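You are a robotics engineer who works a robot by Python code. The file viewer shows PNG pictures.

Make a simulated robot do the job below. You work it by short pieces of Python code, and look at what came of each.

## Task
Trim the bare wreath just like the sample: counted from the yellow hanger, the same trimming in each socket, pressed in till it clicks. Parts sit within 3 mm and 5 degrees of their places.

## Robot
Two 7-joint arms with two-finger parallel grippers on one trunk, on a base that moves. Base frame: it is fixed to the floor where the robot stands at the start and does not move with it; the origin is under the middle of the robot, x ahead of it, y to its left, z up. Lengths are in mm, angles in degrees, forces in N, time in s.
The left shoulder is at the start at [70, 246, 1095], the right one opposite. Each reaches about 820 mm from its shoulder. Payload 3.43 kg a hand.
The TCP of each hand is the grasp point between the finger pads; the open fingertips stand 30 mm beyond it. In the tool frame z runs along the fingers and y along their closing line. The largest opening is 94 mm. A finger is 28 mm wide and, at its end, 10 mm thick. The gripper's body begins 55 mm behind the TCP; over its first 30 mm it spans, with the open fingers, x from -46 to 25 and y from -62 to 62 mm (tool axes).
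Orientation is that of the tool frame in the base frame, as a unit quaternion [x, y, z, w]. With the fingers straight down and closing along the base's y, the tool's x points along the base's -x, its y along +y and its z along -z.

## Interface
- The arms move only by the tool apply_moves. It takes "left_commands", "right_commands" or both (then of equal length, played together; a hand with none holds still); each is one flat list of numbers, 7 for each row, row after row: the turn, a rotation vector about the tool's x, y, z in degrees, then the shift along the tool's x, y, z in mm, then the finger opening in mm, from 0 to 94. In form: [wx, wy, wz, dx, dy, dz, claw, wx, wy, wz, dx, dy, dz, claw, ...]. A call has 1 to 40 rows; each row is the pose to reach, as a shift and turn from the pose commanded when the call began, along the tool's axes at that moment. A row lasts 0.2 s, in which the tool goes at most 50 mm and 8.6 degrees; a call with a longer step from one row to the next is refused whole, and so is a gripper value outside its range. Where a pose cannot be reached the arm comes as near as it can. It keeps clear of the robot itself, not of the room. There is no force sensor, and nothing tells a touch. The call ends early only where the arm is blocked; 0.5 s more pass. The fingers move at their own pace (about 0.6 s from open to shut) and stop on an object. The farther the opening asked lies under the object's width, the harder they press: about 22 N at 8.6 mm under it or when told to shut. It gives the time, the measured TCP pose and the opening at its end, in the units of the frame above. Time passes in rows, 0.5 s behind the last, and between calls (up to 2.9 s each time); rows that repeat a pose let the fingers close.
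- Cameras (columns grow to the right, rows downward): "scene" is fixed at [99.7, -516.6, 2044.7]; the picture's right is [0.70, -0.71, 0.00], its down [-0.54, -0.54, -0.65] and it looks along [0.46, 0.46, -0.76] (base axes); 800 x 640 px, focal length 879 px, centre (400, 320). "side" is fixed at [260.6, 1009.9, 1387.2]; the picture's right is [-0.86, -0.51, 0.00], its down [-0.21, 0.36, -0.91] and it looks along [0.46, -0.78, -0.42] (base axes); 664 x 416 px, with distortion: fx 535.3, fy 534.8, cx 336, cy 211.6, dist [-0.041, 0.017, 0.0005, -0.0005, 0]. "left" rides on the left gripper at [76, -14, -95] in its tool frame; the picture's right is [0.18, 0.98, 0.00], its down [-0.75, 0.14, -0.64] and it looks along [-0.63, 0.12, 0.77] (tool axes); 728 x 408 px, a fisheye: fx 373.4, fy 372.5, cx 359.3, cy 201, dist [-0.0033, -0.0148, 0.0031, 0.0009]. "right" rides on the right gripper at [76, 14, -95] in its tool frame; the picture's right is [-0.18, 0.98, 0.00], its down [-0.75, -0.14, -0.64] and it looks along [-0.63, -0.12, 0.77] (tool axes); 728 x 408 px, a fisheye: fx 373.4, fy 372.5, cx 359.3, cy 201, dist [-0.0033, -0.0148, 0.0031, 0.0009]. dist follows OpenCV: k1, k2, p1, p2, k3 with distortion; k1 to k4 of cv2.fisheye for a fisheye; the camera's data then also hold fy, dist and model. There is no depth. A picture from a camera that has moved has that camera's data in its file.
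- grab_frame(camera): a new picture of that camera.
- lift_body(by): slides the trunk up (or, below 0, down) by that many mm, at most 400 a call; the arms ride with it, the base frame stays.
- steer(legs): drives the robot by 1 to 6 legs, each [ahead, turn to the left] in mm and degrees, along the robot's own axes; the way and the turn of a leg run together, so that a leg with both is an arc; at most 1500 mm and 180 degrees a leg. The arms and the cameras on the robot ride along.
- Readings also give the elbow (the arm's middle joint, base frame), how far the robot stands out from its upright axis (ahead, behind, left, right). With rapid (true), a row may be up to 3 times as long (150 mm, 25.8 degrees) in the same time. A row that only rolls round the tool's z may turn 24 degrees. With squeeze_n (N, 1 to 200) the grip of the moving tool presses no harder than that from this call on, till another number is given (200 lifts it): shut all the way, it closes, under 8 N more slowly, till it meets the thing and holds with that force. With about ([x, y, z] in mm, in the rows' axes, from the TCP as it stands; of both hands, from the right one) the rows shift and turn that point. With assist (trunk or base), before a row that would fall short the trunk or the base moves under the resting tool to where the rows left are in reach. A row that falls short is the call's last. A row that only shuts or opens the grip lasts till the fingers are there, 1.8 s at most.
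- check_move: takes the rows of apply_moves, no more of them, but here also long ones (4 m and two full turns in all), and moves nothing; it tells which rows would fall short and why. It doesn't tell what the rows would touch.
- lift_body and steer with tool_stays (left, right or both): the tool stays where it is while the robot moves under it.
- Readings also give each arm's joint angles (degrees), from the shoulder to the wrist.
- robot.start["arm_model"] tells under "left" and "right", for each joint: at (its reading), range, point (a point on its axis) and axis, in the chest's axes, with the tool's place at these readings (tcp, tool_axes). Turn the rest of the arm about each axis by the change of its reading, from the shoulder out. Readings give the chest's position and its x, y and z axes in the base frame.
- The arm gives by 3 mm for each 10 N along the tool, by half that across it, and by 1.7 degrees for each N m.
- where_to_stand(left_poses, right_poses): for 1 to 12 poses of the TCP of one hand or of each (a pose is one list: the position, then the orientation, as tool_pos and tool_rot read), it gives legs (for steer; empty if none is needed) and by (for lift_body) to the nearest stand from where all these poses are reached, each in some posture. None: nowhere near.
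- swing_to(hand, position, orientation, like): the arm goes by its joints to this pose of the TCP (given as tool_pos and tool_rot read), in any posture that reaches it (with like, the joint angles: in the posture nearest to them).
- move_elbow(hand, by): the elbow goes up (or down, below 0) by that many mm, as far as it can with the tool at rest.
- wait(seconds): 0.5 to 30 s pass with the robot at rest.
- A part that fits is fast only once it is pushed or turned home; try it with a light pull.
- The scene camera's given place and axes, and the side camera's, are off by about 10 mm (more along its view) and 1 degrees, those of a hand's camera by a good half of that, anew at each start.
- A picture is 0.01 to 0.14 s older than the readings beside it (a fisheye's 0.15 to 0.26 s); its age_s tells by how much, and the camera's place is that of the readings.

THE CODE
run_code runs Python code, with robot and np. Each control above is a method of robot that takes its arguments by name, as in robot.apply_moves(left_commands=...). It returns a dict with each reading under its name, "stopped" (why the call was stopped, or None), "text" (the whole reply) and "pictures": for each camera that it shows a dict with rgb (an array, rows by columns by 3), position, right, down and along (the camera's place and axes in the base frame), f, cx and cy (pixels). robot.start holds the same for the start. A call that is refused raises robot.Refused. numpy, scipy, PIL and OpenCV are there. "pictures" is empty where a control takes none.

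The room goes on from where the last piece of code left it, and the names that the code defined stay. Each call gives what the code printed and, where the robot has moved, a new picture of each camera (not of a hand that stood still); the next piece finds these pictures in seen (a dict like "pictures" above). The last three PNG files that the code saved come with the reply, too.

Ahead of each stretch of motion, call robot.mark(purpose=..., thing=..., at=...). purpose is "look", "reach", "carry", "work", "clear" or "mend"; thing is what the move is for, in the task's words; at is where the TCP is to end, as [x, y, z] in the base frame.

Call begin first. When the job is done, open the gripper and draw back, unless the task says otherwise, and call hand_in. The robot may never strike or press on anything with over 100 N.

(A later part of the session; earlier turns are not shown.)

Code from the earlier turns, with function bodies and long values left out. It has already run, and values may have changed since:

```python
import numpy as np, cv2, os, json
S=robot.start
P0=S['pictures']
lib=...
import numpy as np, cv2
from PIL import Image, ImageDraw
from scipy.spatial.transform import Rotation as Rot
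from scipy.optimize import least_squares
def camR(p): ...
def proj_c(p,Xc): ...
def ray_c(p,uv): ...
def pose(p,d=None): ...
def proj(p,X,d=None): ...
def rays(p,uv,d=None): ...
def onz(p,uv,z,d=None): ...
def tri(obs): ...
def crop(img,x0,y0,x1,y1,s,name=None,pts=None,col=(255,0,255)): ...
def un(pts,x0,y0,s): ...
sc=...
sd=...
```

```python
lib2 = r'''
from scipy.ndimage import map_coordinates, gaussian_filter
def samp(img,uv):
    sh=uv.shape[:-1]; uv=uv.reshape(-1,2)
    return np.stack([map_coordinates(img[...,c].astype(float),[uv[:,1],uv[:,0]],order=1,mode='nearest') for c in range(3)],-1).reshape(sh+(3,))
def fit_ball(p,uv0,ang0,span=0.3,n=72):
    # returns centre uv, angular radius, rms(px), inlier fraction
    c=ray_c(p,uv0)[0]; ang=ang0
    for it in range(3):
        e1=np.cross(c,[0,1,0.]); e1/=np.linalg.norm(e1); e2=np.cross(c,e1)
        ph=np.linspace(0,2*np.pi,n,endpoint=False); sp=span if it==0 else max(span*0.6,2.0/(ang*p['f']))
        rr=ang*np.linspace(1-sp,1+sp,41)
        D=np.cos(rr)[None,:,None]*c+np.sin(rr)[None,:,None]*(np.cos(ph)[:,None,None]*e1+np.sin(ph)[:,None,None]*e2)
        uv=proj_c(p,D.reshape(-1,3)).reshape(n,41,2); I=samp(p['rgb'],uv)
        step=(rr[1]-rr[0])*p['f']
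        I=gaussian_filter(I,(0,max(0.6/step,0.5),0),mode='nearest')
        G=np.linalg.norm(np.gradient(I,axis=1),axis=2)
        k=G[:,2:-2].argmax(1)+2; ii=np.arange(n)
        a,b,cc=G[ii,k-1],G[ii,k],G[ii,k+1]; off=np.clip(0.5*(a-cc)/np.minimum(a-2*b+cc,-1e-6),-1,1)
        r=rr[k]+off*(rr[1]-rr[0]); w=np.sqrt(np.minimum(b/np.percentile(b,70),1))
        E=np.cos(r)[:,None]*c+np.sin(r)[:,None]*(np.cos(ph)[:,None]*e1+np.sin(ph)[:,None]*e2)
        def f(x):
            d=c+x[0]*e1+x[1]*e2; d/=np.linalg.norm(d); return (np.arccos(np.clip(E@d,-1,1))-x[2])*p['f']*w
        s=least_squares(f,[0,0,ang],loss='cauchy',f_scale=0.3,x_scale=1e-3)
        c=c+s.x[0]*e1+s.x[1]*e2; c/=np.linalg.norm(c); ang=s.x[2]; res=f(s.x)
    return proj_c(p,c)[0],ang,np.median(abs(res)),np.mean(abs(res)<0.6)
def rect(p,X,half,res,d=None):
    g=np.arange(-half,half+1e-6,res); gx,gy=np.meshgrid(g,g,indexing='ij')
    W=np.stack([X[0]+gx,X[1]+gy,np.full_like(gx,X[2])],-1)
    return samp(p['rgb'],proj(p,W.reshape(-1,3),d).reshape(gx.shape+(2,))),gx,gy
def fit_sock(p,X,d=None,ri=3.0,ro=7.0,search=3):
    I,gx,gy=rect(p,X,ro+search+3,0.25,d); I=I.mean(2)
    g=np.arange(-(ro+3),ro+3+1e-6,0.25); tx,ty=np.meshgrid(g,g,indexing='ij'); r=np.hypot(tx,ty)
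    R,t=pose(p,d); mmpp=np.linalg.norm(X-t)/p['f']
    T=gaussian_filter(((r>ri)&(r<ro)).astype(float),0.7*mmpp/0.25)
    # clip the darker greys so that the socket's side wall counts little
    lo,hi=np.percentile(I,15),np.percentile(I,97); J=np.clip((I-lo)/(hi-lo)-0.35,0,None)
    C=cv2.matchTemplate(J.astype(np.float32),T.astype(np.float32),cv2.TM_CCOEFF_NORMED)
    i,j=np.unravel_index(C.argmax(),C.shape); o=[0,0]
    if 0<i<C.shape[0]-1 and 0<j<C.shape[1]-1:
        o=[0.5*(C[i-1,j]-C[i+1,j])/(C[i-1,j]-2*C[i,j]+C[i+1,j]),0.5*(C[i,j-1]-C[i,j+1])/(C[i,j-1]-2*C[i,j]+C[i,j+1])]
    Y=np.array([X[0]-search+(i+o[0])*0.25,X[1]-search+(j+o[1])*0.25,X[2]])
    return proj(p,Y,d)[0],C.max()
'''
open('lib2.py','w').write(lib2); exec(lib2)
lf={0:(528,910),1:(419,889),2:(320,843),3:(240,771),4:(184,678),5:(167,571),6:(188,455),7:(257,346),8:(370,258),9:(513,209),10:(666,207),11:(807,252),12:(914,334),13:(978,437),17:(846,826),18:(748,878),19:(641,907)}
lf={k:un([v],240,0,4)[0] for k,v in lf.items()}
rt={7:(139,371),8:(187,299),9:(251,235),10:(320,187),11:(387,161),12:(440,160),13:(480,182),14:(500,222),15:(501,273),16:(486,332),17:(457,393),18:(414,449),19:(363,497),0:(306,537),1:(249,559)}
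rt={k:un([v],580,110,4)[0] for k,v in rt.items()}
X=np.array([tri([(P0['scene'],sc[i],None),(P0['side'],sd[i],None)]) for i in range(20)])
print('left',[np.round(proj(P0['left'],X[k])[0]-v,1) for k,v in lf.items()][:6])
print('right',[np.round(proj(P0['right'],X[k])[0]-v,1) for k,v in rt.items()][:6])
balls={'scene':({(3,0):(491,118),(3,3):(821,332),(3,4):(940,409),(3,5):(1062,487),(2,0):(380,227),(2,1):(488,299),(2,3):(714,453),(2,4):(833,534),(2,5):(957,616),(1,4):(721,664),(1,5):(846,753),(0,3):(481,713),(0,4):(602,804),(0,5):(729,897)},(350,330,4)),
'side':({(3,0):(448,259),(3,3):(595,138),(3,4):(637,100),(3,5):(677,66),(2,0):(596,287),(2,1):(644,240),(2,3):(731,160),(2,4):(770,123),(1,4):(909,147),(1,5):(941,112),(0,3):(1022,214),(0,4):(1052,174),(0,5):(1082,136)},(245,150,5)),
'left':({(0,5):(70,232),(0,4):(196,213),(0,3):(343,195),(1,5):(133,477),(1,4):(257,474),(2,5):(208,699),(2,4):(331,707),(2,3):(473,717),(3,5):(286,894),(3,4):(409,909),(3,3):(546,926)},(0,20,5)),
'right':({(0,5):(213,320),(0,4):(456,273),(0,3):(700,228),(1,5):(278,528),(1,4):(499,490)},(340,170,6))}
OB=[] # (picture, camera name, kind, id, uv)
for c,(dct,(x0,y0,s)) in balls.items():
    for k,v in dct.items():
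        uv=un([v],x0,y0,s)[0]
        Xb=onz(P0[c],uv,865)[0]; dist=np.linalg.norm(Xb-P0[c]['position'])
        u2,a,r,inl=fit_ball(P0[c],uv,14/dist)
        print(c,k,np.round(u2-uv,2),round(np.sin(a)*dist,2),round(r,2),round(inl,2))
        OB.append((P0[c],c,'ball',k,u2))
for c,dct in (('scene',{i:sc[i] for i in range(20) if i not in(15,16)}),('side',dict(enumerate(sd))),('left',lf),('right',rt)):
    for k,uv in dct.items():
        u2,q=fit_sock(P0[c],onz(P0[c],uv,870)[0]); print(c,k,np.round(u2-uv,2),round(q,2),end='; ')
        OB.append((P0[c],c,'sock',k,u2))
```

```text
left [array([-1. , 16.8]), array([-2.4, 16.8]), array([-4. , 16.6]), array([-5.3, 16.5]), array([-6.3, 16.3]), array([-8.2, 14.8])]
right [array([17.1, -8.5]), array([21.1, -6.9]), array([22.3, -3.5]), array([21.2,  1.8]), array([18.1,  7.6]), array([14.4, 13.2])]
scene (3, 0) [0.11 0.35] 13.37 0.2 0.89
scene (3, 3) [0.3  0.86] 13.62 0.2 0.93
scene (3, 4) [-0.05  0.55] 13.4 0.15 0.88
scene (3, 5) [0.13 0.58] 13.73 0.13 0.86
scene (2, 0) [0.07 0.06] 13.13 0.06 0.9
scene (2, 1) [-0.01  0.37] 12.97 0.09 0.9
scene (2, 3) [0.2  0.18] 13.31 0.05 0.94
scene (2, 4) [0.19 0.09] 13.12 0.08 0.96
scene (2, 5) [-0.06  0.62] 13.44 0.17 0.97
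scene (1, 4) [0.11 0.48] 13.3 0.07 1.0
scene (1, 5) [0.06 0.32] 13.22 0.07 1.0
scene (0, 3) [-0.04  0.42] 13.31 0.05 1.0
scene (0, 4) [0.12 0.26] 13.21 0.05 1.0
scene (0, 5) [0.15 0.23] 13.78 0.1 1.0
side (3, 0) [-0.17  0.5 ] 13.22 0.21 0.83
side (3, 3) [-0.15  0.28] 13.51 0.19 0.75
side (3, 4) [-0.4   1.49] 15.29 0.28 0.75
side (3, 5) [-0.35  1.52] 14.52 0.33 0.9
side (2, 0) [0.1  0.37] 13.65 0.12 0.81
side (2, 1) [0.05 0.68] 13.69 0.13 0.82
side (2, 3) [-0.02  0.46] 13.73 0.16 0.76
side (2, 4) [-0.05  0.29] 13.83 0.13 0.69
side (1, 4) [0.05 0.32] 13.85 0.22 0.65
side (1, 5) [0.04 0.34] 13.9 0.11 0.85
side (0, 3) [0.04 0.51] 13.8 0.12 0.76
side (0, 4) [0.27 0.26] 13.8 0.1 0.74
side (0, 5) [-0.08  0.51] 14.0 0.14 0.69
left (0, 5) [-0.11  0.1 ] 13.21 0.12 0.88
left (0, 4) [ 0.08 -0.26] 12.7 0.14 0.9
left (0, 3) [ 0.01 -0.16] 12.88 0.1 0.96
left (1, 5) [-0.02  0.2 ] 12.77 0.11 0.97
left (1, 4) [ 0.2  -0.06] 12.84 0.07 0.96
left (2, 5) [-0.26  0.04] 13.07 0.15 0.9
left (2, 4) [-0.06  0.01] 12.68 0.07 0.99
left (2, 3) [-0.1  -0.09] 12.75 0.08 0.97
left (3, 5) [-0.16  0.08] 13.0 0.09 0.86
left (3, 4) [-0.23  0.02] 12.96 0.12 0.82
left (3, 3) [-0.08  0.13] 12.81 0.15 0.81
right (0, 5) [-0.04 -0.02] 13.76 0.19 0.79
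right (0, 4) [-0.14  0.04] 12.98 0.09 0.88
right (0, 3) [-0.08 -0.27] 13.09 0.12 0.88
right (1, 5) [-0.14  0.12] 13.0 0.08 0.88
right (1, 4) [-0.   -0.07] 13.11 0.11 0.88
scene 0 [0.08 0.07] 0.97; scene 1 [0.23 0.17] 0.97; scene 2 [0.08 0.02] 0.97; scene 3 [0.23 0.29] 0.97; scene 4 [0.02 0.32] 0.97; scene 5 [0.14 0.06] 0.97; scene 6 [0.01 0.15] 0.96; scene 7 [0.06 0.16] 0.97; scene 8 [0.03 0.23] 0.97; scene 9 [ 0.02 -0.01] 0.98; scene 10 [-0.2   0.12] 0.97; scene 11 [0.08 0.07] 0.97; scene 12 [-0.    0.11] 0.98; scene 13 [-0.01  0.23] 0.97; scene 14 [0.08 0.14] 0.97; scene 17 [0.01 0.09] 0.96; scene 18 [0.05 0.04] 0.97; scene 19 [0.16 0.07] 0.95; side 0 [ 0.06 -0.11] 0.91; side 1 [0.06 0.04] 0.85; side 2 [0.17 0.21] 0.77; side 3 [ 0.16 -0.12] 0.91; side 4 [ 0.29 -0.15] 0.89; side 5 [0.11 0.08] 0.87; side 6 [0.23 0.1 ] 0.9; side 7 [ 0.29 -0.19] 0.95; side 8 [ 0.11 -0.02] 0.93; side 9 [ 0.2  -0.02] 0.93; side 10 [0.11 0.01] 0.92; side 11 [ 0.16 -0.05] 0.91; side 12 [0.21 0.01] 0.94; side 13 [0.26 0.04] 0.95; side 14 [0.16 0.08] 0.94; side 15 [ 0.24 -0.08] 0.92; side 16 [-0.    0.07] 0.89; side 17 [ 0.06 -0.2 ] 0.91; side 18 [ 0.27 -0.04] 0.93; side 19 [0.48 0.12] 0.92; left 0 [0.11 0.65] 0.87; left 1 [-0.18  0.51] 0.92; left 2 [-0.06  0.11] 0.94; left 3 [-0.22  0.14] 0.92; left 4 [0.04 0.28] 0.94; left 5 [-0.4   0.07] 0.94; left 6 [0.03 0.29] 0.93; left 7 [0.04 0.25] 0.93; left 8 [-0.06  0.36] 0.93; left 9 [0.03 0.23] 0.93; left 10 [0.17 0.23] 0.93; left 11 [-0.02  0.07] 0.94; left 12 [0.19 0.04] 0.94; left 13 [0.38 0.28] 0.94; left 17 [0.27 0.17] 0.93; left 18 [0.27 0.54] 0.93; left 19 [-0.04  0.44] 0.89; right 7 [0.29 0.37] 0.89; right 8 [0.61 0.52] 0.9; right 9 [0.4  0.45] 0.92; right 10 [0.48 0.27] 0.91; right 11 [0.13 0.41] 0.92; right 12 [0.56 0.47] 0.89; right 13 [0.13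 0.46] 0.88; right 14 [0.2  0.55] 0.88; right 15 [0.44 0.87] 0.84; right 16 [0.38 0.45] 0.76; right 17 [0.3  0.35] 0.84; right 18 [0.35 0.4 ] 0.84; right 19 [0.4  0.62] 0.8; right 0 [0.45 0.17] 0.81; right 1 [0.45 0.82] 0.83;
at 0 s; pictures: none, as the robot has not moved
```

```python
cams=['scene','side','left','right']
def sockX(w,k):
    a=np.radians(w[4]-18*np.asarray(k)); return np.stack([w[0]+w[3]*np.cos(a),w[1]+w[3]*np.sin(a),np.full_like(a,w[2])],-1)
bk=sorted({o[3] for o in OB if o[2]=='ball'})
def unpack(x):
    D={c:x[6*i:6*i+6] for i,c in enumerate(cams)}; w=x[24:29]; zb=x[29]; B={k:np.r_[x[30+2*i:32+2*i],zb] for i,k in enumerate(bk)}
    return D,w,B
def res(x):
    D,w,B=unpack(x); r=[]
    for p,c,kind,k,uv in OB:
        Xp=sockX(w,k) if kind=='sock' else B[k]
        r+=list((proj(p,Xp,D[c])[0]-uv)/0.2)
    for c in cams:
        s=np.array([7,7,12,.7,.7,.7]) if c in('scene','side') else np.array([4,4,6,.45,.45,.45])
        r+=list(D[c]/s)
    return np.array(r)
x0=np.r_[np.zeros(24),705,241,870,110,4,865,np.concatenate([onz(P0['scene'],[o[4] for o in OB if o[1]=='scene' and o[3]==k and o[2]=='ball'][0],865)[0][:2] for k in bk])]
s=least_squares(res,x0,loss='soft_l1')
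D,w,B=unpack(s.x); cov=np.linalg.inv(s.jac.T@s.jac); sg=np.sqrt(np.diag(cov))
np.set_printoptions(precision=2,suppress=True,linewidth=160)
for i,c in enumerate(cams): print(c,D[c],sg[6*i:6*i+6])
print(w,sg[24:30]); 
for k in bk: print(k,B[k])
r=res(s.x)[:2*len(OB)].reshape(-1,2)*0.2
for c in cams:
    for kind in('ball','sock'):
        m=[i for i,o in enumerate(OB) if o[1]==c and o[2]==kind]; print(c,kind,np.sqrt((r[m]**2).mean(0)))
H=tri([(P0['scene'],un([(947,141)],235,265,6),D['scene']),(P0['side'],un([(120,455)],245,150,5),D['side'])]); print('hanger',H,np.degrees(np.arctan2(H[1]-w[1],H[0]-w[0])))
# sample
ssc=un([(453,238),(545,291),(588,373),(619,473),(634,578),(633,675),(582,762),(523,823),(455,855),(375,857),(310,826),(258,770),(195,695),(161,605),(142,510),(159,414),(189,329),(252,263),(305,223),(381,213)],250,40,5)
ssd=un([(397,197),(470,193),(568,201),(655,241),(720,307),(760,390),(800,474),(808,567),(792,655),(757,731),(694,794),(603,835),(522,840),(426,810),(340,747),(268,656),(227,545),(208,438),(251,330),(312,250)],10,110,4.5)
XS=np.array([tri([(P0['scene'],ssc[i],D['scene']),(P0['side'],ssd[i],D['side'])]) for i in range(20)])
HS=tri([(P0['scene'],un([(516,134)],250,40,5),D['scene']),(P0['side'],un([(311,115)],10,110,4.5),D['side'])])
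c0=XS.mean(0); u,_,vt=np.linalg.svd(XS-c0); n=vt[2]*np.sign(-vt[2][0]); e1=HS-c0; e1-=n*(e1@n); e1/=np.linalg.norm(e1); e2=np.cross(n,e1)
print('sample',c0,n,'hanger',(HS-c0)@np.array([e1,e2,n]).T)
for i in range(20):
    q=(XS[i]-c0)@np.array([e1,e2,n]).T; print(i,round(np.degrees(np.arctan2(q[1],q[0])),1),round(np.hypot(q[0],q[1]),1),round(q[2],1),end=' | ')
```

```text
scene [ 3.7   6.11 -0.76 -0.15 -0.02 -0.24] [6.13 4.71 9.81 0.09 0.21 0.24]
side [ 1.53 18.7  -0.35 -0.78 -0.15 -0.23] [5.54 5.72 8.41 0.06 0.27 0.14]
left [-4.55 -0.21  0.69 -0.27  0.72 -0.28] [5.45 3.42 5.07 0.07 0.2  0.23]
right [ 122.75    2.03 -108.11    1.92  -12.74    2.81] [6.35 4.34 5.41 0.44 0.32 0.24]
[707.58 246.53 837.64 121.34   4.32] [4.5  5.97 6.34 1.02 0.3  6.29]
(0, 3) [ 628.23 -147.75  846.78]
(0, 4) [ 632.29 -204.31  846.78]
(0, 5) [ 636.92 -261.37  846.78]
(1, 4) [ 708.32 -199.21  846.78]
(1, 5) [ 712.7  -255.78  846.78]
(2, 0) [766.79  33.08 846.78]
(2, 1) [771.1  -23.48 846.78]
(2, 3) [ 779.8  -136.85  846.78]
(2, 4) [ 784.12 -193.38  846.78]
(2, 5) [ 788.27 -249.95  846.78]
(3, 0) [842.48  38.65 846.78]
(3, 3) [ 855.19 -131.27  846.78]
(3, 4) [ 859.51 -187.71  846.78]
(3, 5) [ 864.33 -244.4   846.78]
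scene ball [0.08 0.11]
scene sock [0.09 0.05]
side ball [0.17 0.52]
side sock [0.07 0.09]
left ball [0.13 0.05]
left sock [0.1  0.06]
right ball [8.74 4.41]
right sock [2.45 9.95]
hanger [867.34 258.46 838.39] 4.269968761824206
sample [946.71 517.04 972.43] [-0.9  -0.07  0.42] hanger [160.05  -0.   -16.83]
0 -0.2 121.6 5.2 | 1 -18.4 121.2 -6.7 | 2 -36.0 121.5 0.7 | 3 -54.0 121.6 3.7 | 4 -72.1 121.5 1.3 | 5 -90.0 122.0 -6.3 | 6 -107.9 121.4 0.7 | 7 -126.2 121.0 1.1 | 8 -144.2 121.3 0.7 | 9 -162.2 121.0 3.8 | 10 -179.9 121.3 0.6 | 11 162.2 121.9 -6.9 | 12 144.0 121.8 0.1 | 13 125.9 121.3 0.8 | 14 107.9 121.9 3.7 | 15 89.9 121.0 0.5 | 16 71.8 121.4 1.1 | 17 54.2 121.7 -6.7 | 18 36.1 121.6 1.1 | 19 17.9 121.5 1.5 |
at 0 s; pictures: none, as the robot has not moved
```

```python
OB=[(p,c,kind,((k-1)%20 if (c=='right' and kind=='sock') else k),uv) for p,c,kind,k,uv in OB if not (c=='side' and kind=='ball' and k in[(3,4),(3,5)])]
s=least_squares(res,x0,loss='soft_l1')
D,w,B=unpack(s.x); cov=np.linalg.inv(s.jac.T@s.jac); sg=np.sqrt(np.diag(cov))
for i,c in enumerate(cams): print(c,D[c],sg[6*i:6*i+6])
print(w,sg[24:30]); 
for k in bk: print(k,B[k])
r=res(s.x)[:2*len(OB)].reshape(-1,2)*0.2
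for c in cams:
    for kind in('ball','sock'):
        m=[i for i,o in enumerate(OB) if o[1]==c and o[2]==kind]; print(c,kind,np.sqrt((r[m]**2).mean(0)))
def T2(a,b,la=(350,330,4),lb=(245,150,5)): 
    X=tri([(P0['scene'],un([a],*la),D['scene']),(P0['side'],un([b],*lb),D['side'])]); return X
print('hole(3,2)',T2((704,283),(548,207)))
print('hole(0,2)',tri([(P0['scene'],un([(361,651)],350,330,4),D['scene']),(P0['left'],un([(558,150)],0,20,5),D['left']),(P0['right'],un([(918,127)],340,170,6),D['right'])]))
print('rack0 top corner',T2((84,484),(922,420)),'bottom',T2((86,505),(922,447)))
print('bell top',T2((264,315),(756,286)),T2((374,392),(797,238)))
print('board corner',tri([(P0['scene'],[[527,605]],D['scene']),(P0['left'],un([(50,18)],0,20,5),D['left']),(P0['right'],un([(8,50)],340,170,6),D['right'])]))
crop(P0['side']['rgb'],380,185,450,245,16,'a.png')
crop(P0['side']['rgb'],320,175,390,235,16,'b.png')
crop(P0['side']['rgb'],290,270,370,320,14,'c.png')
```

```text
scene [-3.76  0.89 -0.73 -0.13  0.18  0.  ] [4.76 3.8  7.5  0.08 0.17 0.18]
side [-1.01  7.68 -0.01 -0.8   0.14 -0.1 ] [5.62 5.24 7.58 0.06 0.21 0.12]
left [-3.28  5.68 -8.2  -0.26  0.52 -0.03] [3.5  3.51 5.02 0.07 0.16 0.18]
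right [ 0.83 -2.13  2.87 -0.37  0.22 -0.02] [3.33 3.64 4.89 0.09 0.17 0.18]
[705.13 245.89 850.43 120.59   3.97] [4.69 4.12 5.85 0.87 0.23 5.82]
(0, 3) [ 624.07 -145.37  859.9 ]
(0, 4) [ 627.81 -201.49  859.9 ]
(0, 5) [ 632.04 -257.59  859.9 ]
(1, 4) [ 703.17 -196.39  859.9 ]
(1, 5) [ 707.14 -252.58  859.9 ]
(2, 0) [762.57  33.62 859.9 ]
(2, 1) [766.52 -22.54 859.9 ]
(2, 3) [ 774.47 -135.1   859.9 ]
(2, 4) [ 778.44 -191.22  859.9 ]
(2, 5) [ 782.21 -247.41  859.9 ]
(3, 0) [837.76  38.74 859.9 ]
(3, 3) [ 849.33 -129.97  859.9 ]
(3, 4) [ 853.17 -186.11  859.9 ]
(3, 5) [ 857.64 -242.38  859.9 ]
scene ball [0.06 0.09]
scene sock [0.05 0.04]
side ball [0.1 0.3]
side sock [0.06 0.08]
left ball [0.11 0.04]
left sock [0.07 0.07]
right ball [0.05 0.06]
right sock [0.08 0.11]
hole(3,2) [846.03 -73.36 842.23]
hole(0,2) [619.8  -89.09 842.23]
rack0 top corner [599.02  41.59 840.36] bottom [598.41  40.26 826.74]
bell top [686.78  28.66 878.48] [691.51 -27.37 878.53]
board corner [ 580.09 -294.86  822.67]
at 0 s; pictures: a.png, b.png, c.png
```

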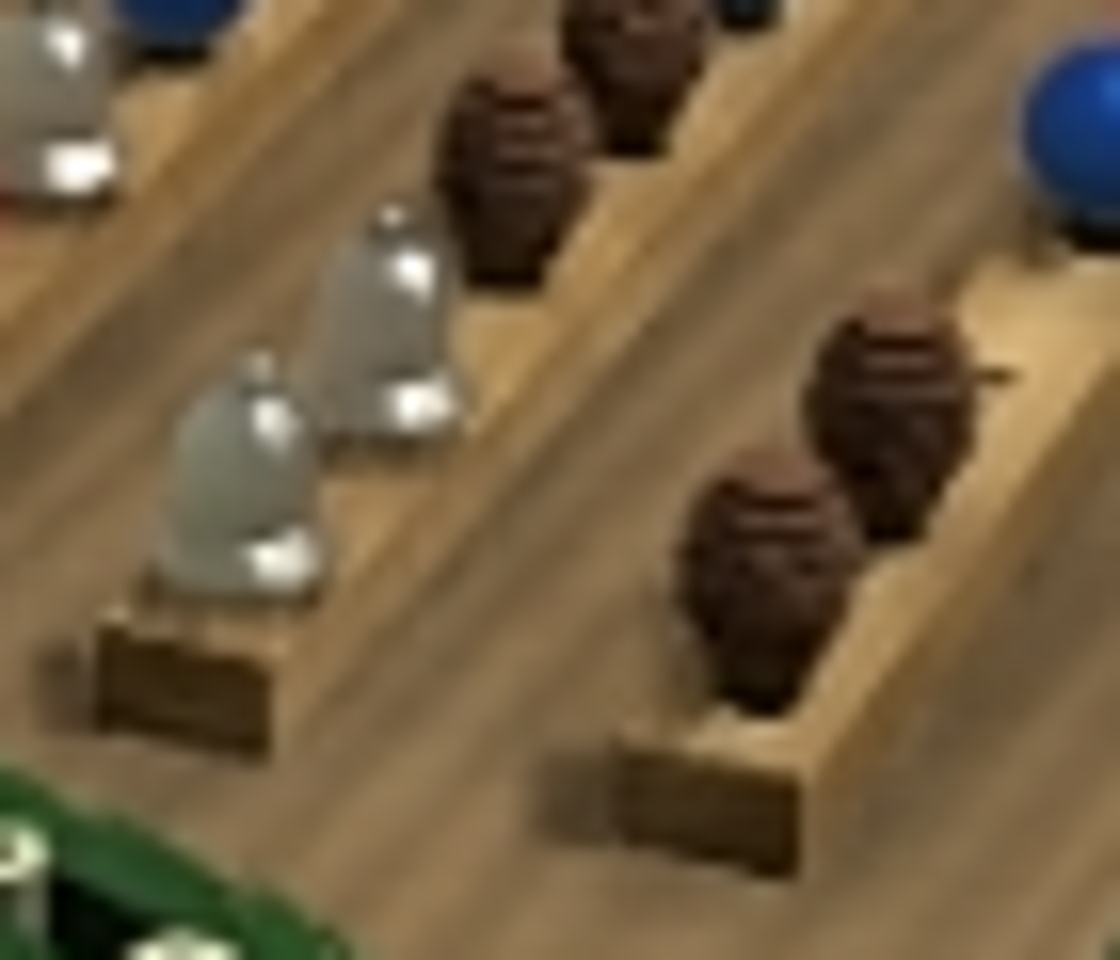

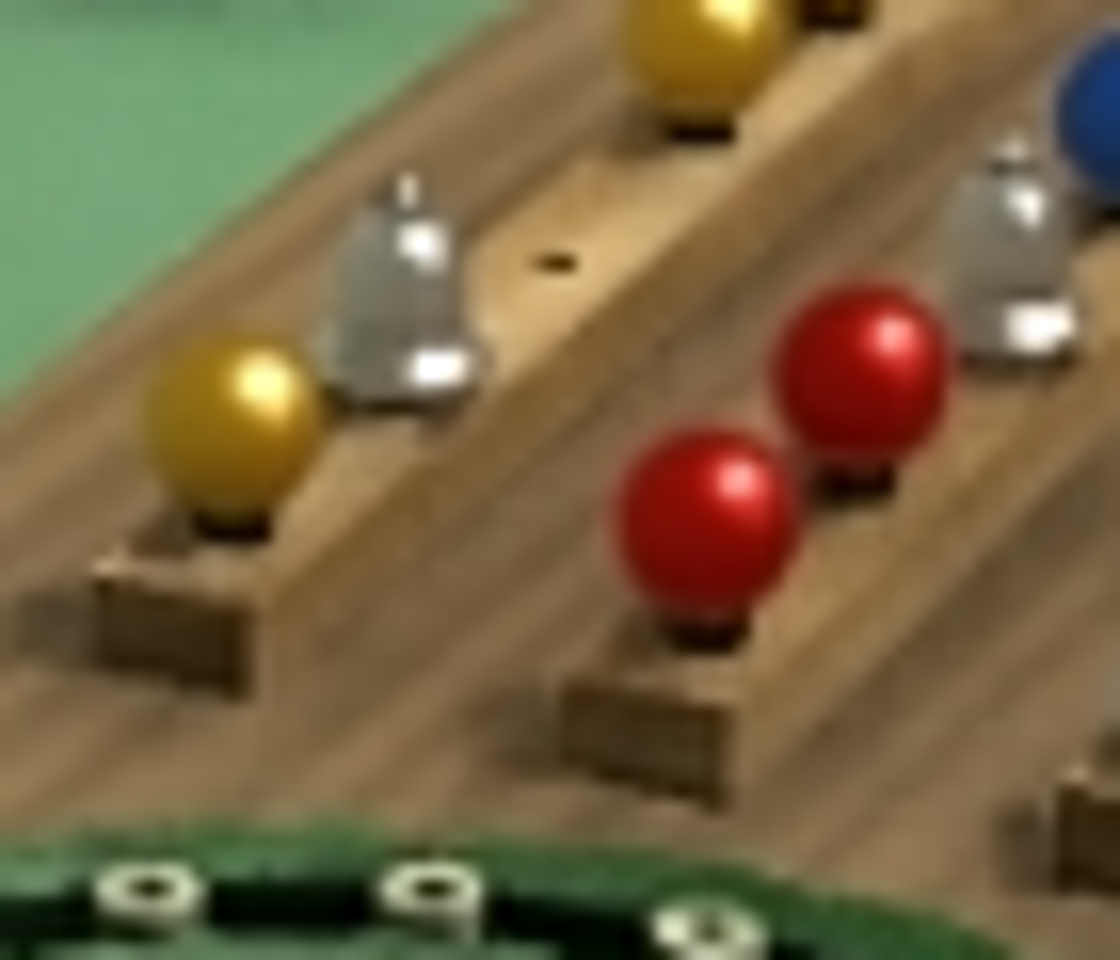

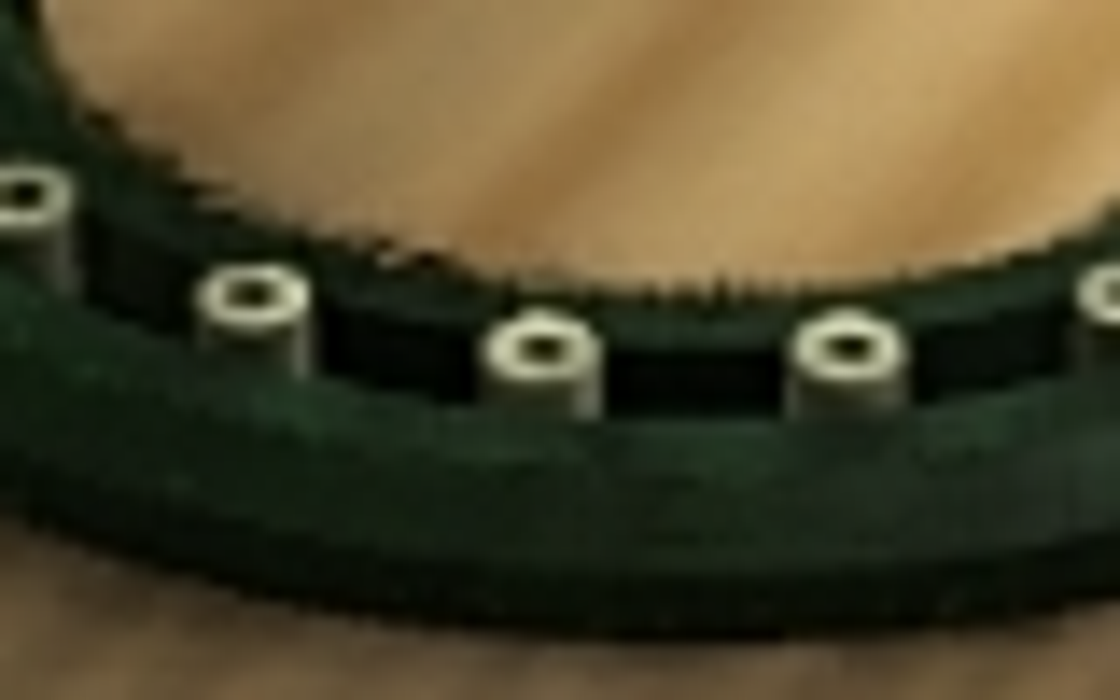

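```python
print('table edge scene',onz(P0['scene'],[[88,282],[200,366],[330,461],[440,543],[565,636]],815,D['scene']))
print('table edge right',onz(P0['right'],[[262,176],[400,141],[480,127],[600,108],[720,94]],815,D['right']))
print('table edge side',onz(P0['side'],[[503,171],[440,279],[372,398]],815,D['side']))
print('feet',onz(P0['right'],[[303,48],[632,3]],20,D['right']),onz(P0['scene'],[[165,470]],20,D['scene']),onz(P0['side'],[[461,381]],20,D['side']))
crop(P0['right']['rgb'],280,0,728,200,3,'a.png')
crop(P0['scene']['rgb'],0,340,560,640,2.4,'b.png')
def qdown(yaw):
    return (Rot.from_euler('z',yaw,degrees=True)*Rot.from_quat([0,1,0,0])).as_quat()
pts=[(853,-186),(782,-247),(707,-253),(628,-201),(838,39),(611,23),(825,254),(785,336),(697,366),(585,238)]
for hand in('left','right'):
    r=robot.where_to_stand(**{hand+'_poses':[[x,y,850]+list(qdown(0)) for x,y in pts]})
    print(r['text'])
```

```text
table edge scene [[ 491.15  702.38  815.  ]
 [ 518.63  389.53  815.  ]
 [ 548.81   85.35  815.  ]
 [ 568.87 -138.15  815.  ]
 [ 588.93 -359.25  815.  ]]
table edge right [[ 556.71 -404.11  815.  ]
 [ 536.41 -208.07  815.  ]
 [ 531.43 -101.42  815.  ]
 [ 520.47   82.77  815.  ]
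 [ 503.92  366.22  815.  ]]
table edge side [[ 574.   -477.31  815.  ]
 [ 528.13  159.61  815.  ]
 [ 500.83  500.97  815.  ]]
feet [[ 605.01 -461.04   20.  ]
 [ 529.73  768.15   20.  ]] [[517.39 762.39  20.  ]] [[ 604.39 -451.27   20.  ]]
legs: [[0.0, -33.7], [270.4, 0.0], [0.0, 3.7]]
by: 100.0
legs: [[0.0, 45.0], [318.2, 0.0], [0.0, -15.0]]
by: 100.0
at 0 s; pictures: scene, side, a.png, b.png
```

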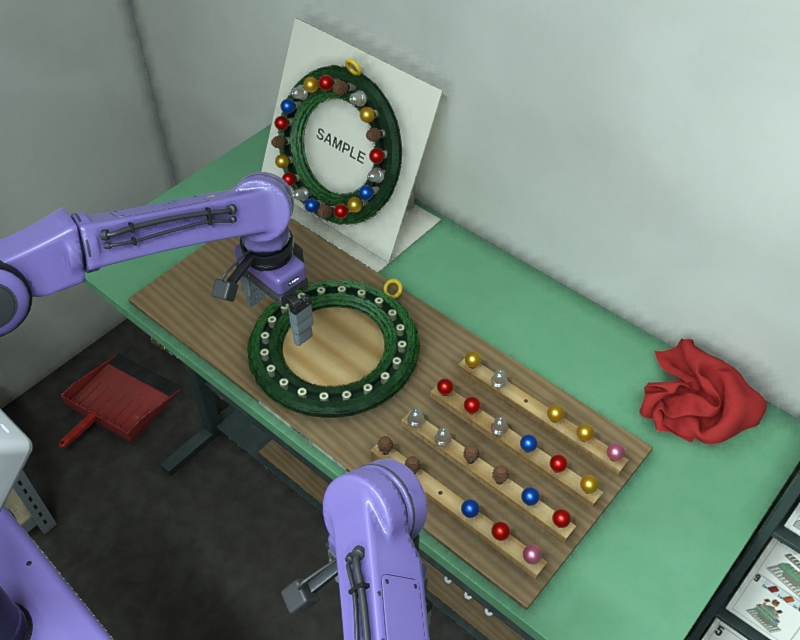

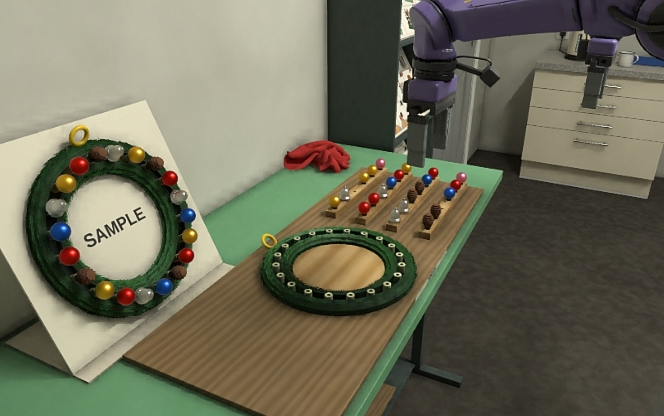

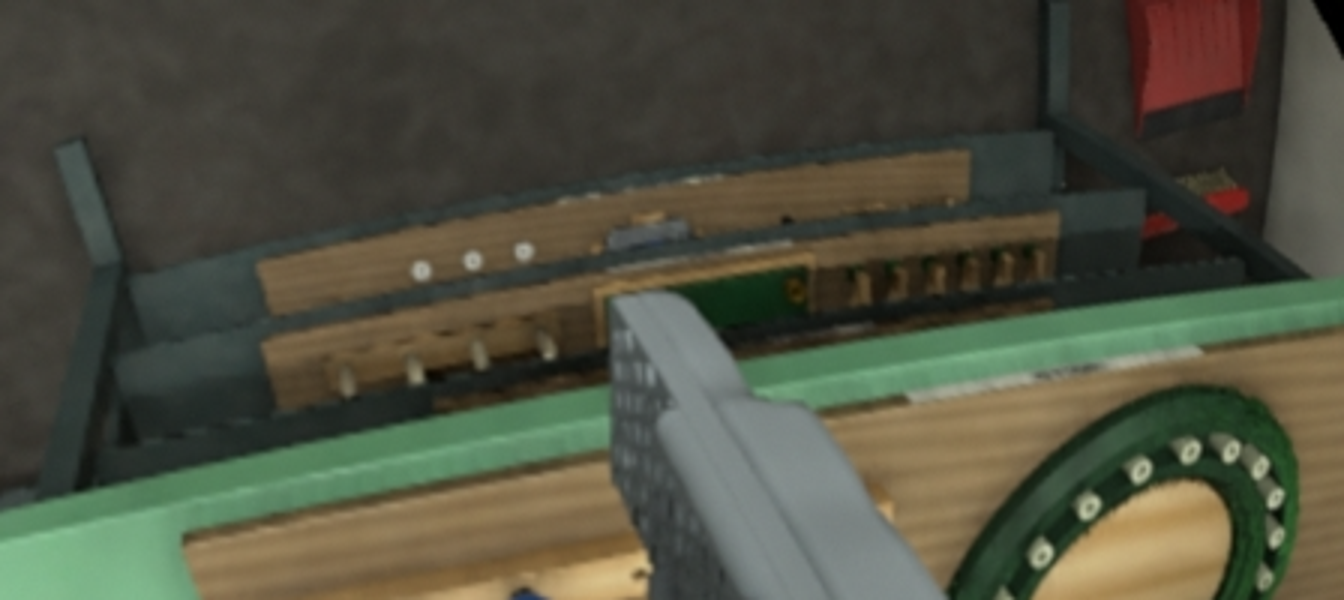

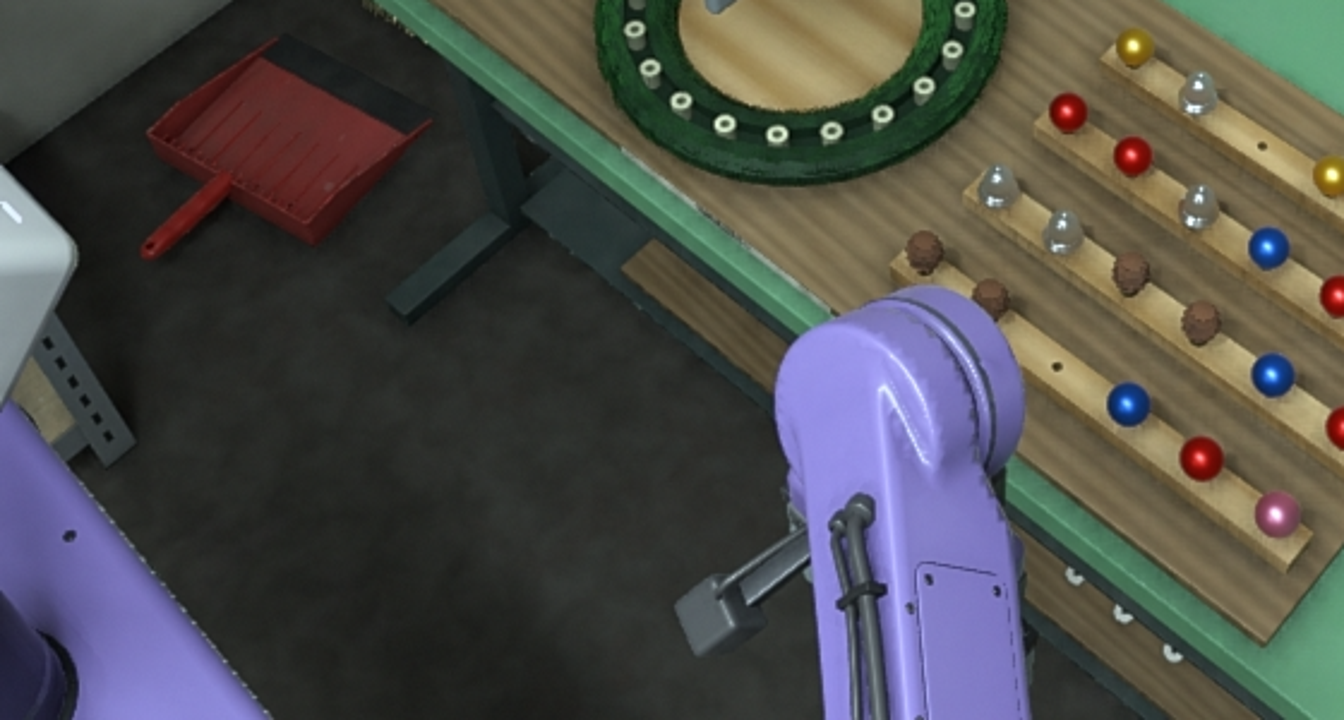

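```python
AM=S['arm_model']['left']
def fk(q,AM=AM):
    R=np.eye(3); t=np.zeros(3); pts=[]; axs=[]
    for i in range(7):
        a=np.array(AM['axis'][i]); a=a/np.linalg.norm(a); p=np.array(AM['point'][i])
        pts.append(R@p+t); axs.append(R@a)
        Ri=Rot.from_rotvec(a*np.radians(q[i]-AM['at'][i])).as_matrix()
        t=t+R@(p-Ri@p); R=R@Ri
    return R@np.array(AM['tcp'])+t, R@np.array(AM['tool_axes']).T, np.array(pts), np.array(axs)
lo,hi=np.array(AM['range']).T
def ik(p,R,q0,n=60):
    q=np.array(q0,float); mid=(lo+hi)/2; half=(hi-lo)/2
    for it in range(n):
        t,Rt,pts,axs=fk(q); e=np.r_[(p-t)/300,Rot.from_matrix(R@Rt.T).as_rotvec()]
        J=np.vstack([np.cross(axs,t-pts).T/300,axs.T]); Jp=J.T@np.linalg.inv(J@J.T+1e-4*np.eye(6))
        u=(q-mid)/half; g=-0.15*u**5
        dq=Jp@e+(np.eye(7)-Jp@J)@g; dq*=min(1,0.3/np.abs(dq).max()); q=np.clip(q+np.degrees(dq),lo,hi)
    return q,np.linalg.norm(e[:3])*300
def Rd(yaw): return Rot.from_quat(qdown(yaw)).as_matrix()
def stand(a,turn):
    t=np.radians(turn); return np.array([a*np.sin(t)/t,a*(1-np.cos(t))/t]),turn
for (a,turn,lift) in [(230,-35,100),(200,-45,100),(180,-50,100),(230,-35,0),(200,-45,0),(250,-30,100),(200,-45,150)]:
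    xy,h=stand(a,turn); Rc=Rot.from_euler('z',h,degrees=True).as_matrix(); c=np.r_[xy,1095+lift]; Q=[];E=[]
    for x,y in pts:
        for z in(845,920):
            q,e=ik(Rc.T@(np.array([x,y,z])-c),Rc.T@Rd(-10),AM['at']); Q.append(q);E.append(e)
    Q=np.array(Q); print(a,turn,lift,xy,'shoulder',(Rc@[70,246,0]+c),'err',round(max(E),1)); print('   ',Q.min(0).round(),Q.max(0).round())
```

```text
230 -35 100 [215.96 -68.09] shoulder [ 414.4    93.27 1195.  ] err 53.1
    [110.  -5. -73.  71. -77. -55. -81.] [170.  48.  24. 144.  64.  34.  84.]
200 -45 100 [180.06 -74.58] shoulder [ 403.51   49.87 1195.  ] err 69.1
    [ 114.    2.  -92.   75.  -40.  -58. -106.] [170.  54.   8. 144.  79.  13.  66.]
180 -50 100 [158.01 -73.68] shoulder [ 391.45   30.82 1195.  ] err 71.1
    [ 115.    7.  -97.   74.  -43.  -64. -107.] [170.  59.   1. 144.  86.  11.  57.]
230 -35 0 [215.96 -68.09] shoulder [ 414.4    93.27 1095.  ] err 69.3
    [124.  -9. -83.  78. -30. -68. -84.] [170.  30.  32. 144.  72. -13.  94.]
200 -45 0 [180.06 -74.58] shoulder [ 403.51   49.87 1095.  ] err 78.5
    [ 130.  -20.  -93.   82.  -19.  -74. -103.] [169.  41.  11. 144.  80. -13.  77.]
250 -30 100 [238.73 -63.97] shoulder [ 422.35  114.07 1195.  ] err 59.2
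    [108.  -5. -66.  69. -68. -58. -78.] [170.  47.  33. 144.  54.  31.  93.]
200 -45 150 [180.06 -74.58] shoulder [ 403.51   49.87 1245.  ] err 53.5
    [105.  -1. -91.  69. -79. -50. -87.] [170.  63.   7. 144.  77.  38.  62.]
at 0 s; pictures: none, as the robot has not moved
```

```python
for q4 in(2,20,40,60,80,100,120,130,144):
    q=np.array(AM['at']); q[3]=q4; t,R,pp,ax=fk(q); print(q4,round(np.linalg.norm(pp[5]-pp[1])),end='; ')
print()
for (a,turn,lift) in [(130,-45,100),(110,-50,100),(150,-40,100),(130,-45,150),(170,-35,100),(170,-35,150),(200,-30,150)]:
    xy,h=stand(a,turn); Rc=Rot.from_euler('z',h,degrees=True).as_matrix(); c=np.r_[xy,1095+lift]; Q=[];E=[]
    for x,y in pts:
        for z in(845,920):
            q,e=ik(Rc.T@(np.array([x,y,z])-c),Rc.T@Rd(-10),AM['at']); Q.append(q);E.append(e)
    Q=np.array(Q); print(a,turn,lift,xy,'shoulder',(Rc@[70,246,0]+c),'err',np.round(E).astype(int)); print('   ',Q.min(0).round(),Q.max(0).round())
```

```text
2 625; 20 625; 40 607; 60 570; 80 517; 100 448; 120 365; 130 320; 144 253; 
130 -45 100 [117.04 -48.48] shoulder [ 340.49   75.97 1195.  ] err [0 0 0 0 0 0 0 0 0 0 0 0 0 0 0 0 0 0 0 0]
    [100.   8. -75.  46. -28. -67. -80.] [168.  57.   9. 137.  69.  -3.  61.]
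110 -50 100 [ 96.56 -45.03] shoulder [ 330.     59.48 1195.  ] err [0 0 0 0 0 0 0 0 0 0 0 0 0 0 0 0 0 0 0 0]
    [ 99.  13. -79.  45. -28. -67. -87.] [166.  62.   6. 135.  75.  -4.  54.]
150 -40 100 [138.11 -50.27] shoulder [ 349.86   93.18 1195.  ] err [0 0 0 0 0 0 0 0 0 0 0 0 0 0 0 0 0 0 0 0]
    [ 99.   4. -70.  46. -34. -67. -68.] [163.  55.  16. 138.  62.  -2.  69.]
130 -45 150 [117.04 -48.48] shoulder [ 340.49   75.97 1245.  ] err [0 0 0 0 0 0 0 0 0 0 0 0 0 0 0 0 0 0 0 0]
    [ 88.   7. -73.  35. -56. -64. -70.] [167.  70.  11. 133.  64.   4.  59.]
170 -35 100 [159.62 -50.33] shoulder [ 358.06  111.03 1195.  ] err [0 0 0 0 0 0 0 0 0 0 0 0 0 0 0 0 0 0 0 0]
    [ 98.   2. -65.  45. -53. -68. -66.] [164.  53.  24. 140.  54.   1.  76.]
170 -35 150 [159.62 -50.33] shoulder [ 358.06  111.03 1245.  ] err [0 0 0 0 0 0 0 0 0 0 0 0 0 0 0 0 0 0 0 0]
    [ 87.  -1. -59.  34. -62. -65. -62.] [161.  63.  23. 136.  42.  14.  75.]
200 -30 150 [190.99 -51.17] shoulder [ 374.61  126.87 1245.  ] err [0 0 0 0 0 0 0 0 0 0 0 0 0 0 0 0 0 0 0 0]
    [ 89.  -4. -55.  38. -56. -64. -56.] [154.  60.  31. 140.  28.  19.  86.]
at 0 s; pictures: none, as the robot has not moved
```

```python
LOG=[]
def show(r):
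    print({k:r[k] for k in('t','stopped','left_tool_pos','left_tool_rot','left_finger_gap','left_joint angles','robot x, y, heading','chest position') if k in r})
robot.mark(purpose='reach',thing='red ball in the rack',at=[628,-201,880])
r=robot.lift_body(by=70); show(r)
r=robot.steer(legs=[[120,-45]]); print(r['text']); R1=r
```

```text
{'t': 1.4, 'stopped': None, 'left_tool_pos': [563.2, 186.1, 1172.4], 'left_tool_rot': [0.0, 1.0, 0.0, 0.0], 'left_finger_gap': 94.2, 'left_joint angles': [149.8, 6.0, 17.6, 74.0, 14.2, -94.0, 43.6], 'robot x, y, heading': [2.0, 1.5, 0.0], 'chest position': [-0.1, 1.1, 1164.1]}
t: 4.5
left_tool_pos: [643.4, -297.4, 1173.0]
left_tool_rot: [0.372, 0.928, 0.0, 0.001]
left_finger_gap: 94.2
left_joint angles: [150.0, 6.0, 17.6, 74.1, 14.2, -94.0, 43.6]
left_elbow: [466.3, -15.4, 1400.1]
right_tool_pos: [207.5, -455.2, 1205.2]
right_tool_rot: [0.373, 0.928, -0.001, 0.0]
right_finger_gap: 93.9
right_joint angles: [167.9, 54.8, 46.3, 119.5, -5.4, -117.6, 89.7]
right_elbow: [-124.2, -472.0, 1339.7]
trunk travel left (down, up): [-745.0, 95.0]
robot x, y, heading: [107.6, -43.7, -43.8]
stands out: [623.0, 272.0, 331.0, 548.0]
chest position: [109.6, -43.3, 1165.3]
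chest axes: [[0.7223, -0.6915, -0.0001], [0.6915, 0.7223, -0.0002], [0.0002, 0.0001, 1.0]]
at 4 s; pictures: scene, right, left, side
```

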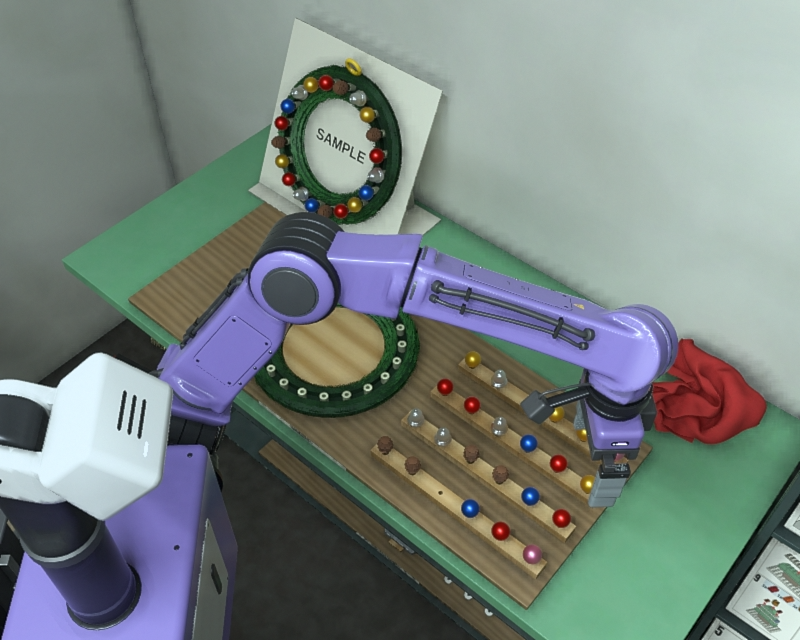

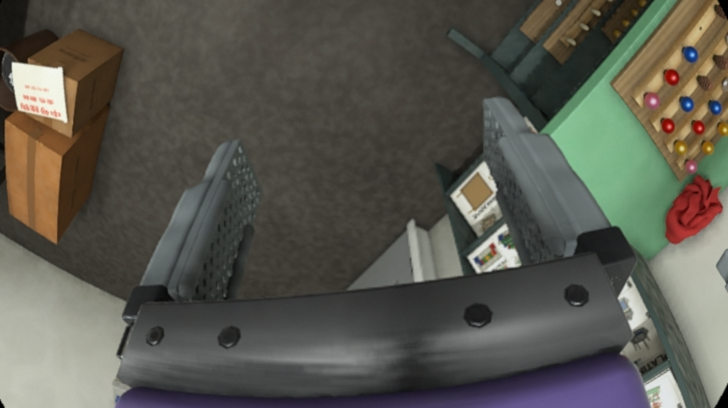

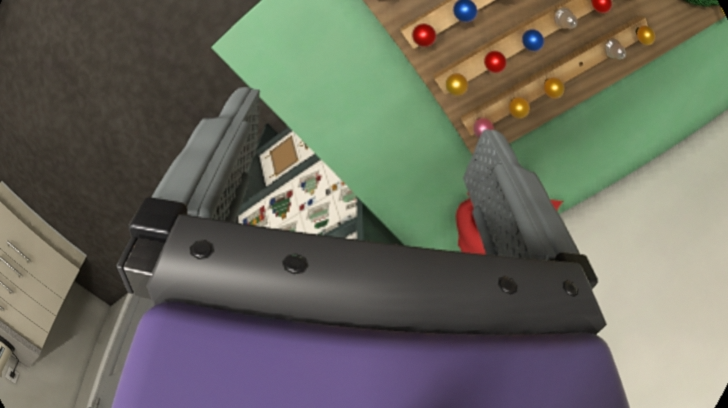

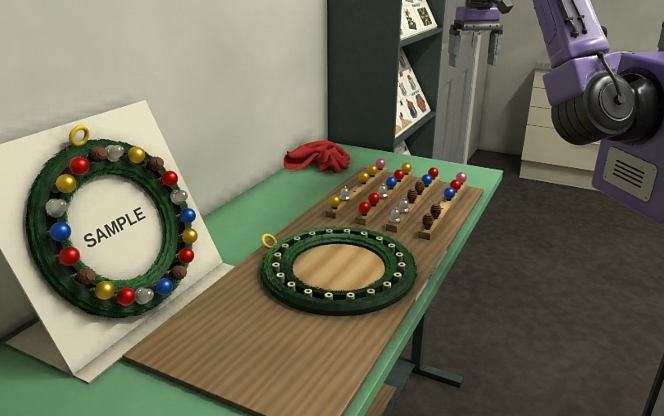

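```python
lib3=r'''
CAM_T=np.array([76,-14,-95.])
CAM_R=camR({'right':[-0.1848,0.9828,0],'down':[0.7535,0.1415,0.6421],'along':[0.6311,0.1188,-0.7666]})
CAM_R=np.diag([-1,1,-1.])@CAM_R
def qdown(yaw): return (Rot.from_euler('z',yaw,degrees=True)*Rot.from_quat([0,1,0,0])).as_quat()
def Rd(yaw): return Rot.from_quat(qdown(yaw)).as_matrix()
def yaw_of(R): return np.degrees(np.arctan2(-R[0,1],R[1,1]))
def tool_from_pic(p):
    R=camR(p)@CAM_R.T; return np.array(p['position'])-R@CAM_T,R
def rows_for(poses,t0,R0):
    out=[]
    for t,R,g in poses:
        out+=list(np.degrees(Rot.from_matrix(R0.T@R).as_rotvec()))+list(R0.T@(np.array(t)-t0))+[float(g)]
    return [float(round(x,4)) for x in out]
'''
open('lib3.py','w').write(lib3); exec(lib3)
print(CAM_R.T)
print(tool_from_pic(P0['left'])[0],tool_from_pic(seen['left'])[0],yaw_of(tool_from_pic(seen['left'])[1]),{k:v for k,v in seen['left'].items() if k!='rgb'})
print(R1['pictures'].keys(), [tool_from_pic(p)[0] for c,p in R1['pictures'].items() if c=='left'])
def fk_base(r):
    t,R,_,_=fk(r['left_joint angles']); A=np.array(r['chest axes']).T; return A@t+r['chest position'],A@R
print(fk_base(R1)[0],yaw_of(fk_base(R1)[1]))
g=robot.grab_frame(camera='left'); print(g.keys(),tool_from_pic(g['pictures']['left'])[0]); print(g['text'])
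Tc=np.array([643.4,-297.4,1173.0]); Rc=Rd(-43.75)
def chk(poses):
    r=robot.check_move(left_commands=rows_for(poses,Tc,Rc)); print(r['text'])
chk([((628,-201,950),Rd(-50),46),((628,-201,875),Rd(-50),46),((628,-201,930),Rd(-50),46),((615,165,930),Rd(-50),46),((615,165,880),Rd(-50),46),((853,-186,930),Rd(0),46),((853,-186,875),Rd(0),46),((825,254,930),Rd(80),46),((825,254,880),Rd(80),46),((782,-247,875),Rd(58),46),((770,347,880),Rd(-32),46),((611,23,875),Rd(-68),46),((611,23,940),Rd(60),46)])
```

```text
[[ 0.18  0.98 -0.  ]
 [-0.75  0.14 -0.64]
 [-0.63  0.12  0.77]]
[ 562.6   186.41 1102.9 ] [ 643.01 -298.38 1172.11] -43.89803841169759 {'position': array([ 578.5, -255.8, 1267.1]), 'right': array([0.55, 0.84, 0.  ]), 'down': array([ 0.64, -0.42,  0.64]), 'along': array([ 0.54, -0.35, -0.77]), 'f': 373.4, 'cx': 359.3, 'cy': 201.0, 'fy': 372.5, 'dist': array([-0.  , -0.01,  0.  ,  0.  ]), 'model': 'fisheye', 'age_s': 0.213}
dict_keys([]) []
[ 644.47 -298.14 1174.07] -43.76323819087828
dict_keys(['stopped', 'text', 'taken', 'pictures']) [ 643.01 -298.38 1172.11]
taken
every row is in reach
at 4 s; pictures: scene, side
```

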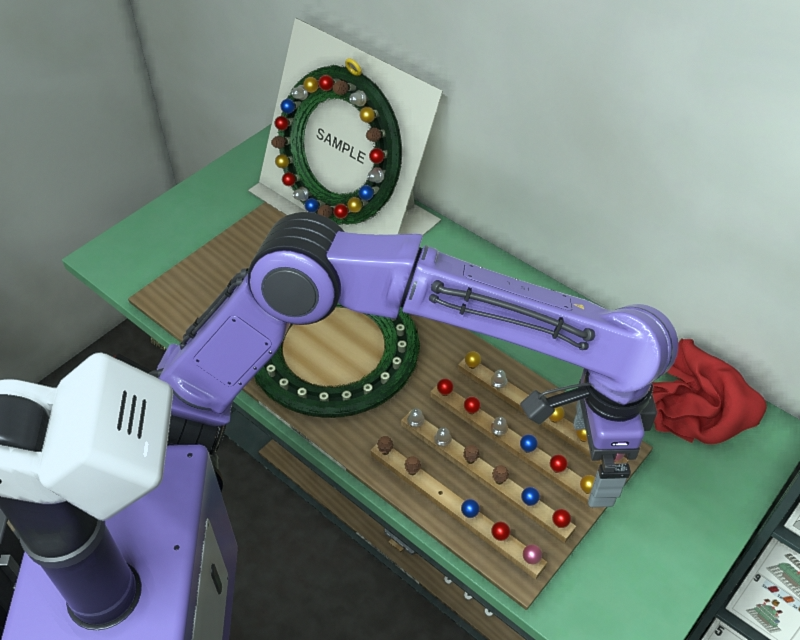

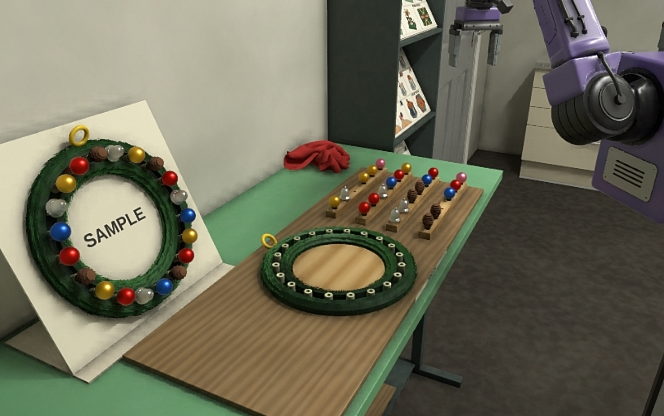

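```python
Tc=np.array([643.6,-298.0,1173.0]); Rc=Rd(-43.8); Gc=94.
FR=[]  # frames of the left camera
def addframe(tag,r,p=None):
    if p is None: p=robot.grab_frame(camera='left')['pictures']['left']
    f=dict(tag=tag,p=p,r={k:v for k,v in r.items() if k not in('pictures','text')},Tc=Tc.copy(),Rc=Rc.copy(),G=Gc,ob=[]); FR.append(f); return f
addframe('after steer',R1,seen['left'])
def play(poses,tag='',**kw):
    global Tc,Rc,Gc
    r=robot.apply_moves(left_commands=rows_for(poses,Tc,Rc),**kw)
    Tc=np.array(poses[-1][0],float); Rc=np.array(poses[-1][1]); Gc=poses[-1][2]
    f=addframe(tag,r)
    e=np.array(r['left_tool_pos'])-Tc; e2=tool_from_pic(f['p'])[0]-Tc; e3=fk_base(r)[0]-Tc
    ang=np.degrees(Rot.from_matrix(Rot.from_quat(r['left_tool_rot']).as_matrix()@Rc.T).as_rotvec())
    print(f"[{len(FR)-1}] {tag} t={r['t']} stopped={r['stopped']} cmd={Tc} err={e}{e2}{e3} ang={ang} gap={r['left_finger_gap']} q={np.round(r['left_joint angles']).astype(int)} chestz={r['chest position'][2]}")
    if r['stopped']: print(r['text'])
    return f
def path(way,R1_,g1,vmax=42,acc=14,vend=None,rfrac=(0,1),gfrac=(0,1),blend=25,t0=None,R0=None,g0=None,wmax=8.0):
    # smooth path through way (corners rounded), easing in and out; one pose per row
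    t0=Tc if t0 is None else np.array(t0,float); R0=Rc if R0 is None else R0; g0=Gc if g0 is None else g0
    W=[t0]+[np.array(p,float) for p in way]; pts_=[W[0]]
    for i in range(1,len(W)-1):
        a,b,c=W[i-1],W[i],W[i+1]; bl=blend[i-1] if hasattr(blend,'__len__') else blend
        la=min(bl,np.linalg.norm(b-a)*(0.5 if i>1 else 1)); lb=min(bl*2,np.linalg.norm(c-b)*(0.5 if i<len(W)-2 else 1))
        if i==len(W)-2 and i>1: la=min(bl*2,np.linalg.norm(b-a)*0.5); lb=min(bl,np.linalg.norm(c-b))
        p0=b+(a-b)/np.linalg.norm(a-b)*la; p2=b+(c-b)/np.linalg.norm(c-b)*lb
        for u in np.linspace(0,1,15): pts_.append((1-u)**2*p0+2*u*(1-u)*b+u*u*p2)
    pts_.append(W[-1]); pts_=np.array(pts_); sl=np.r_[0,np.cumsum(np.linalg.norm(np.diff(pts_,axis=0),axis=1)+1e-9)]; L=sl[-1]
    y0,y1=yaw_of(R0),yaw_of(R1_); dy=y1-y0
    rest=Rot.from_matrix((Rot.from_euler('z',dy,degrees=True).as_matrix()@R0).T@R1_).as_rotvec()
    for n in range(1,200):
        v=np.array([min(vmax,acc*(i+0.6),acc*(n-i-0.4)) for i in range(n)])
        if v.sum()<L: continue
        s_=np.cumsum(v)/v.sum()*L
        def ss(u): u=np.clip(u,0,1); return 0.5*u+0.5*u*u*(3-2*u)
        tt=np.arange(1,n+1)/n; ur=ss((tt-rfrac[0])/(rfrac[1]-rfrac[0]))
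        if np.abs(np.diff(np.r_[0,ur])).max()*np.hypot(dy,np.degrees(np.linalg.norm(rest)))<=wmax: break
    ug=np.clip((tt-gfrac[0])/(gfrac[1]-gfrac[0]),0,1)
    return [(np.array([np.interp(s_[i],sl,pts_[:,k]) for k in range(3)]),Rot.from_euler('z',dy*ur[i],degrees=True).as_matrix()@R0@Rot.from_rotvec(rest*ur[i]).as_matrix(),g0+(g1-g0)*ug[i]) for i in range(n)]
robot.mark(purpose='reach',thing='red ball in the rack',at=[628,-201,880])
pp=path([(628,-201.5,960)],Rd(-50),48); print(len(pp))
f=play(pp,'hover1')
```

```text
9
[1] hover1 t=6.9 stopped=None cmd=[ 628.  -201.5  960. ] err=[-1.1  0.3  0.3][-1.86  0.56 -1.46][-0.31  0.75 -0.23] ang=[0.15 0.31 0.05] gap=48.1 q=[146  14   8 108 -12 -48  25] chestz=1165.2
at 7 s; pictures: scene, left, side
```

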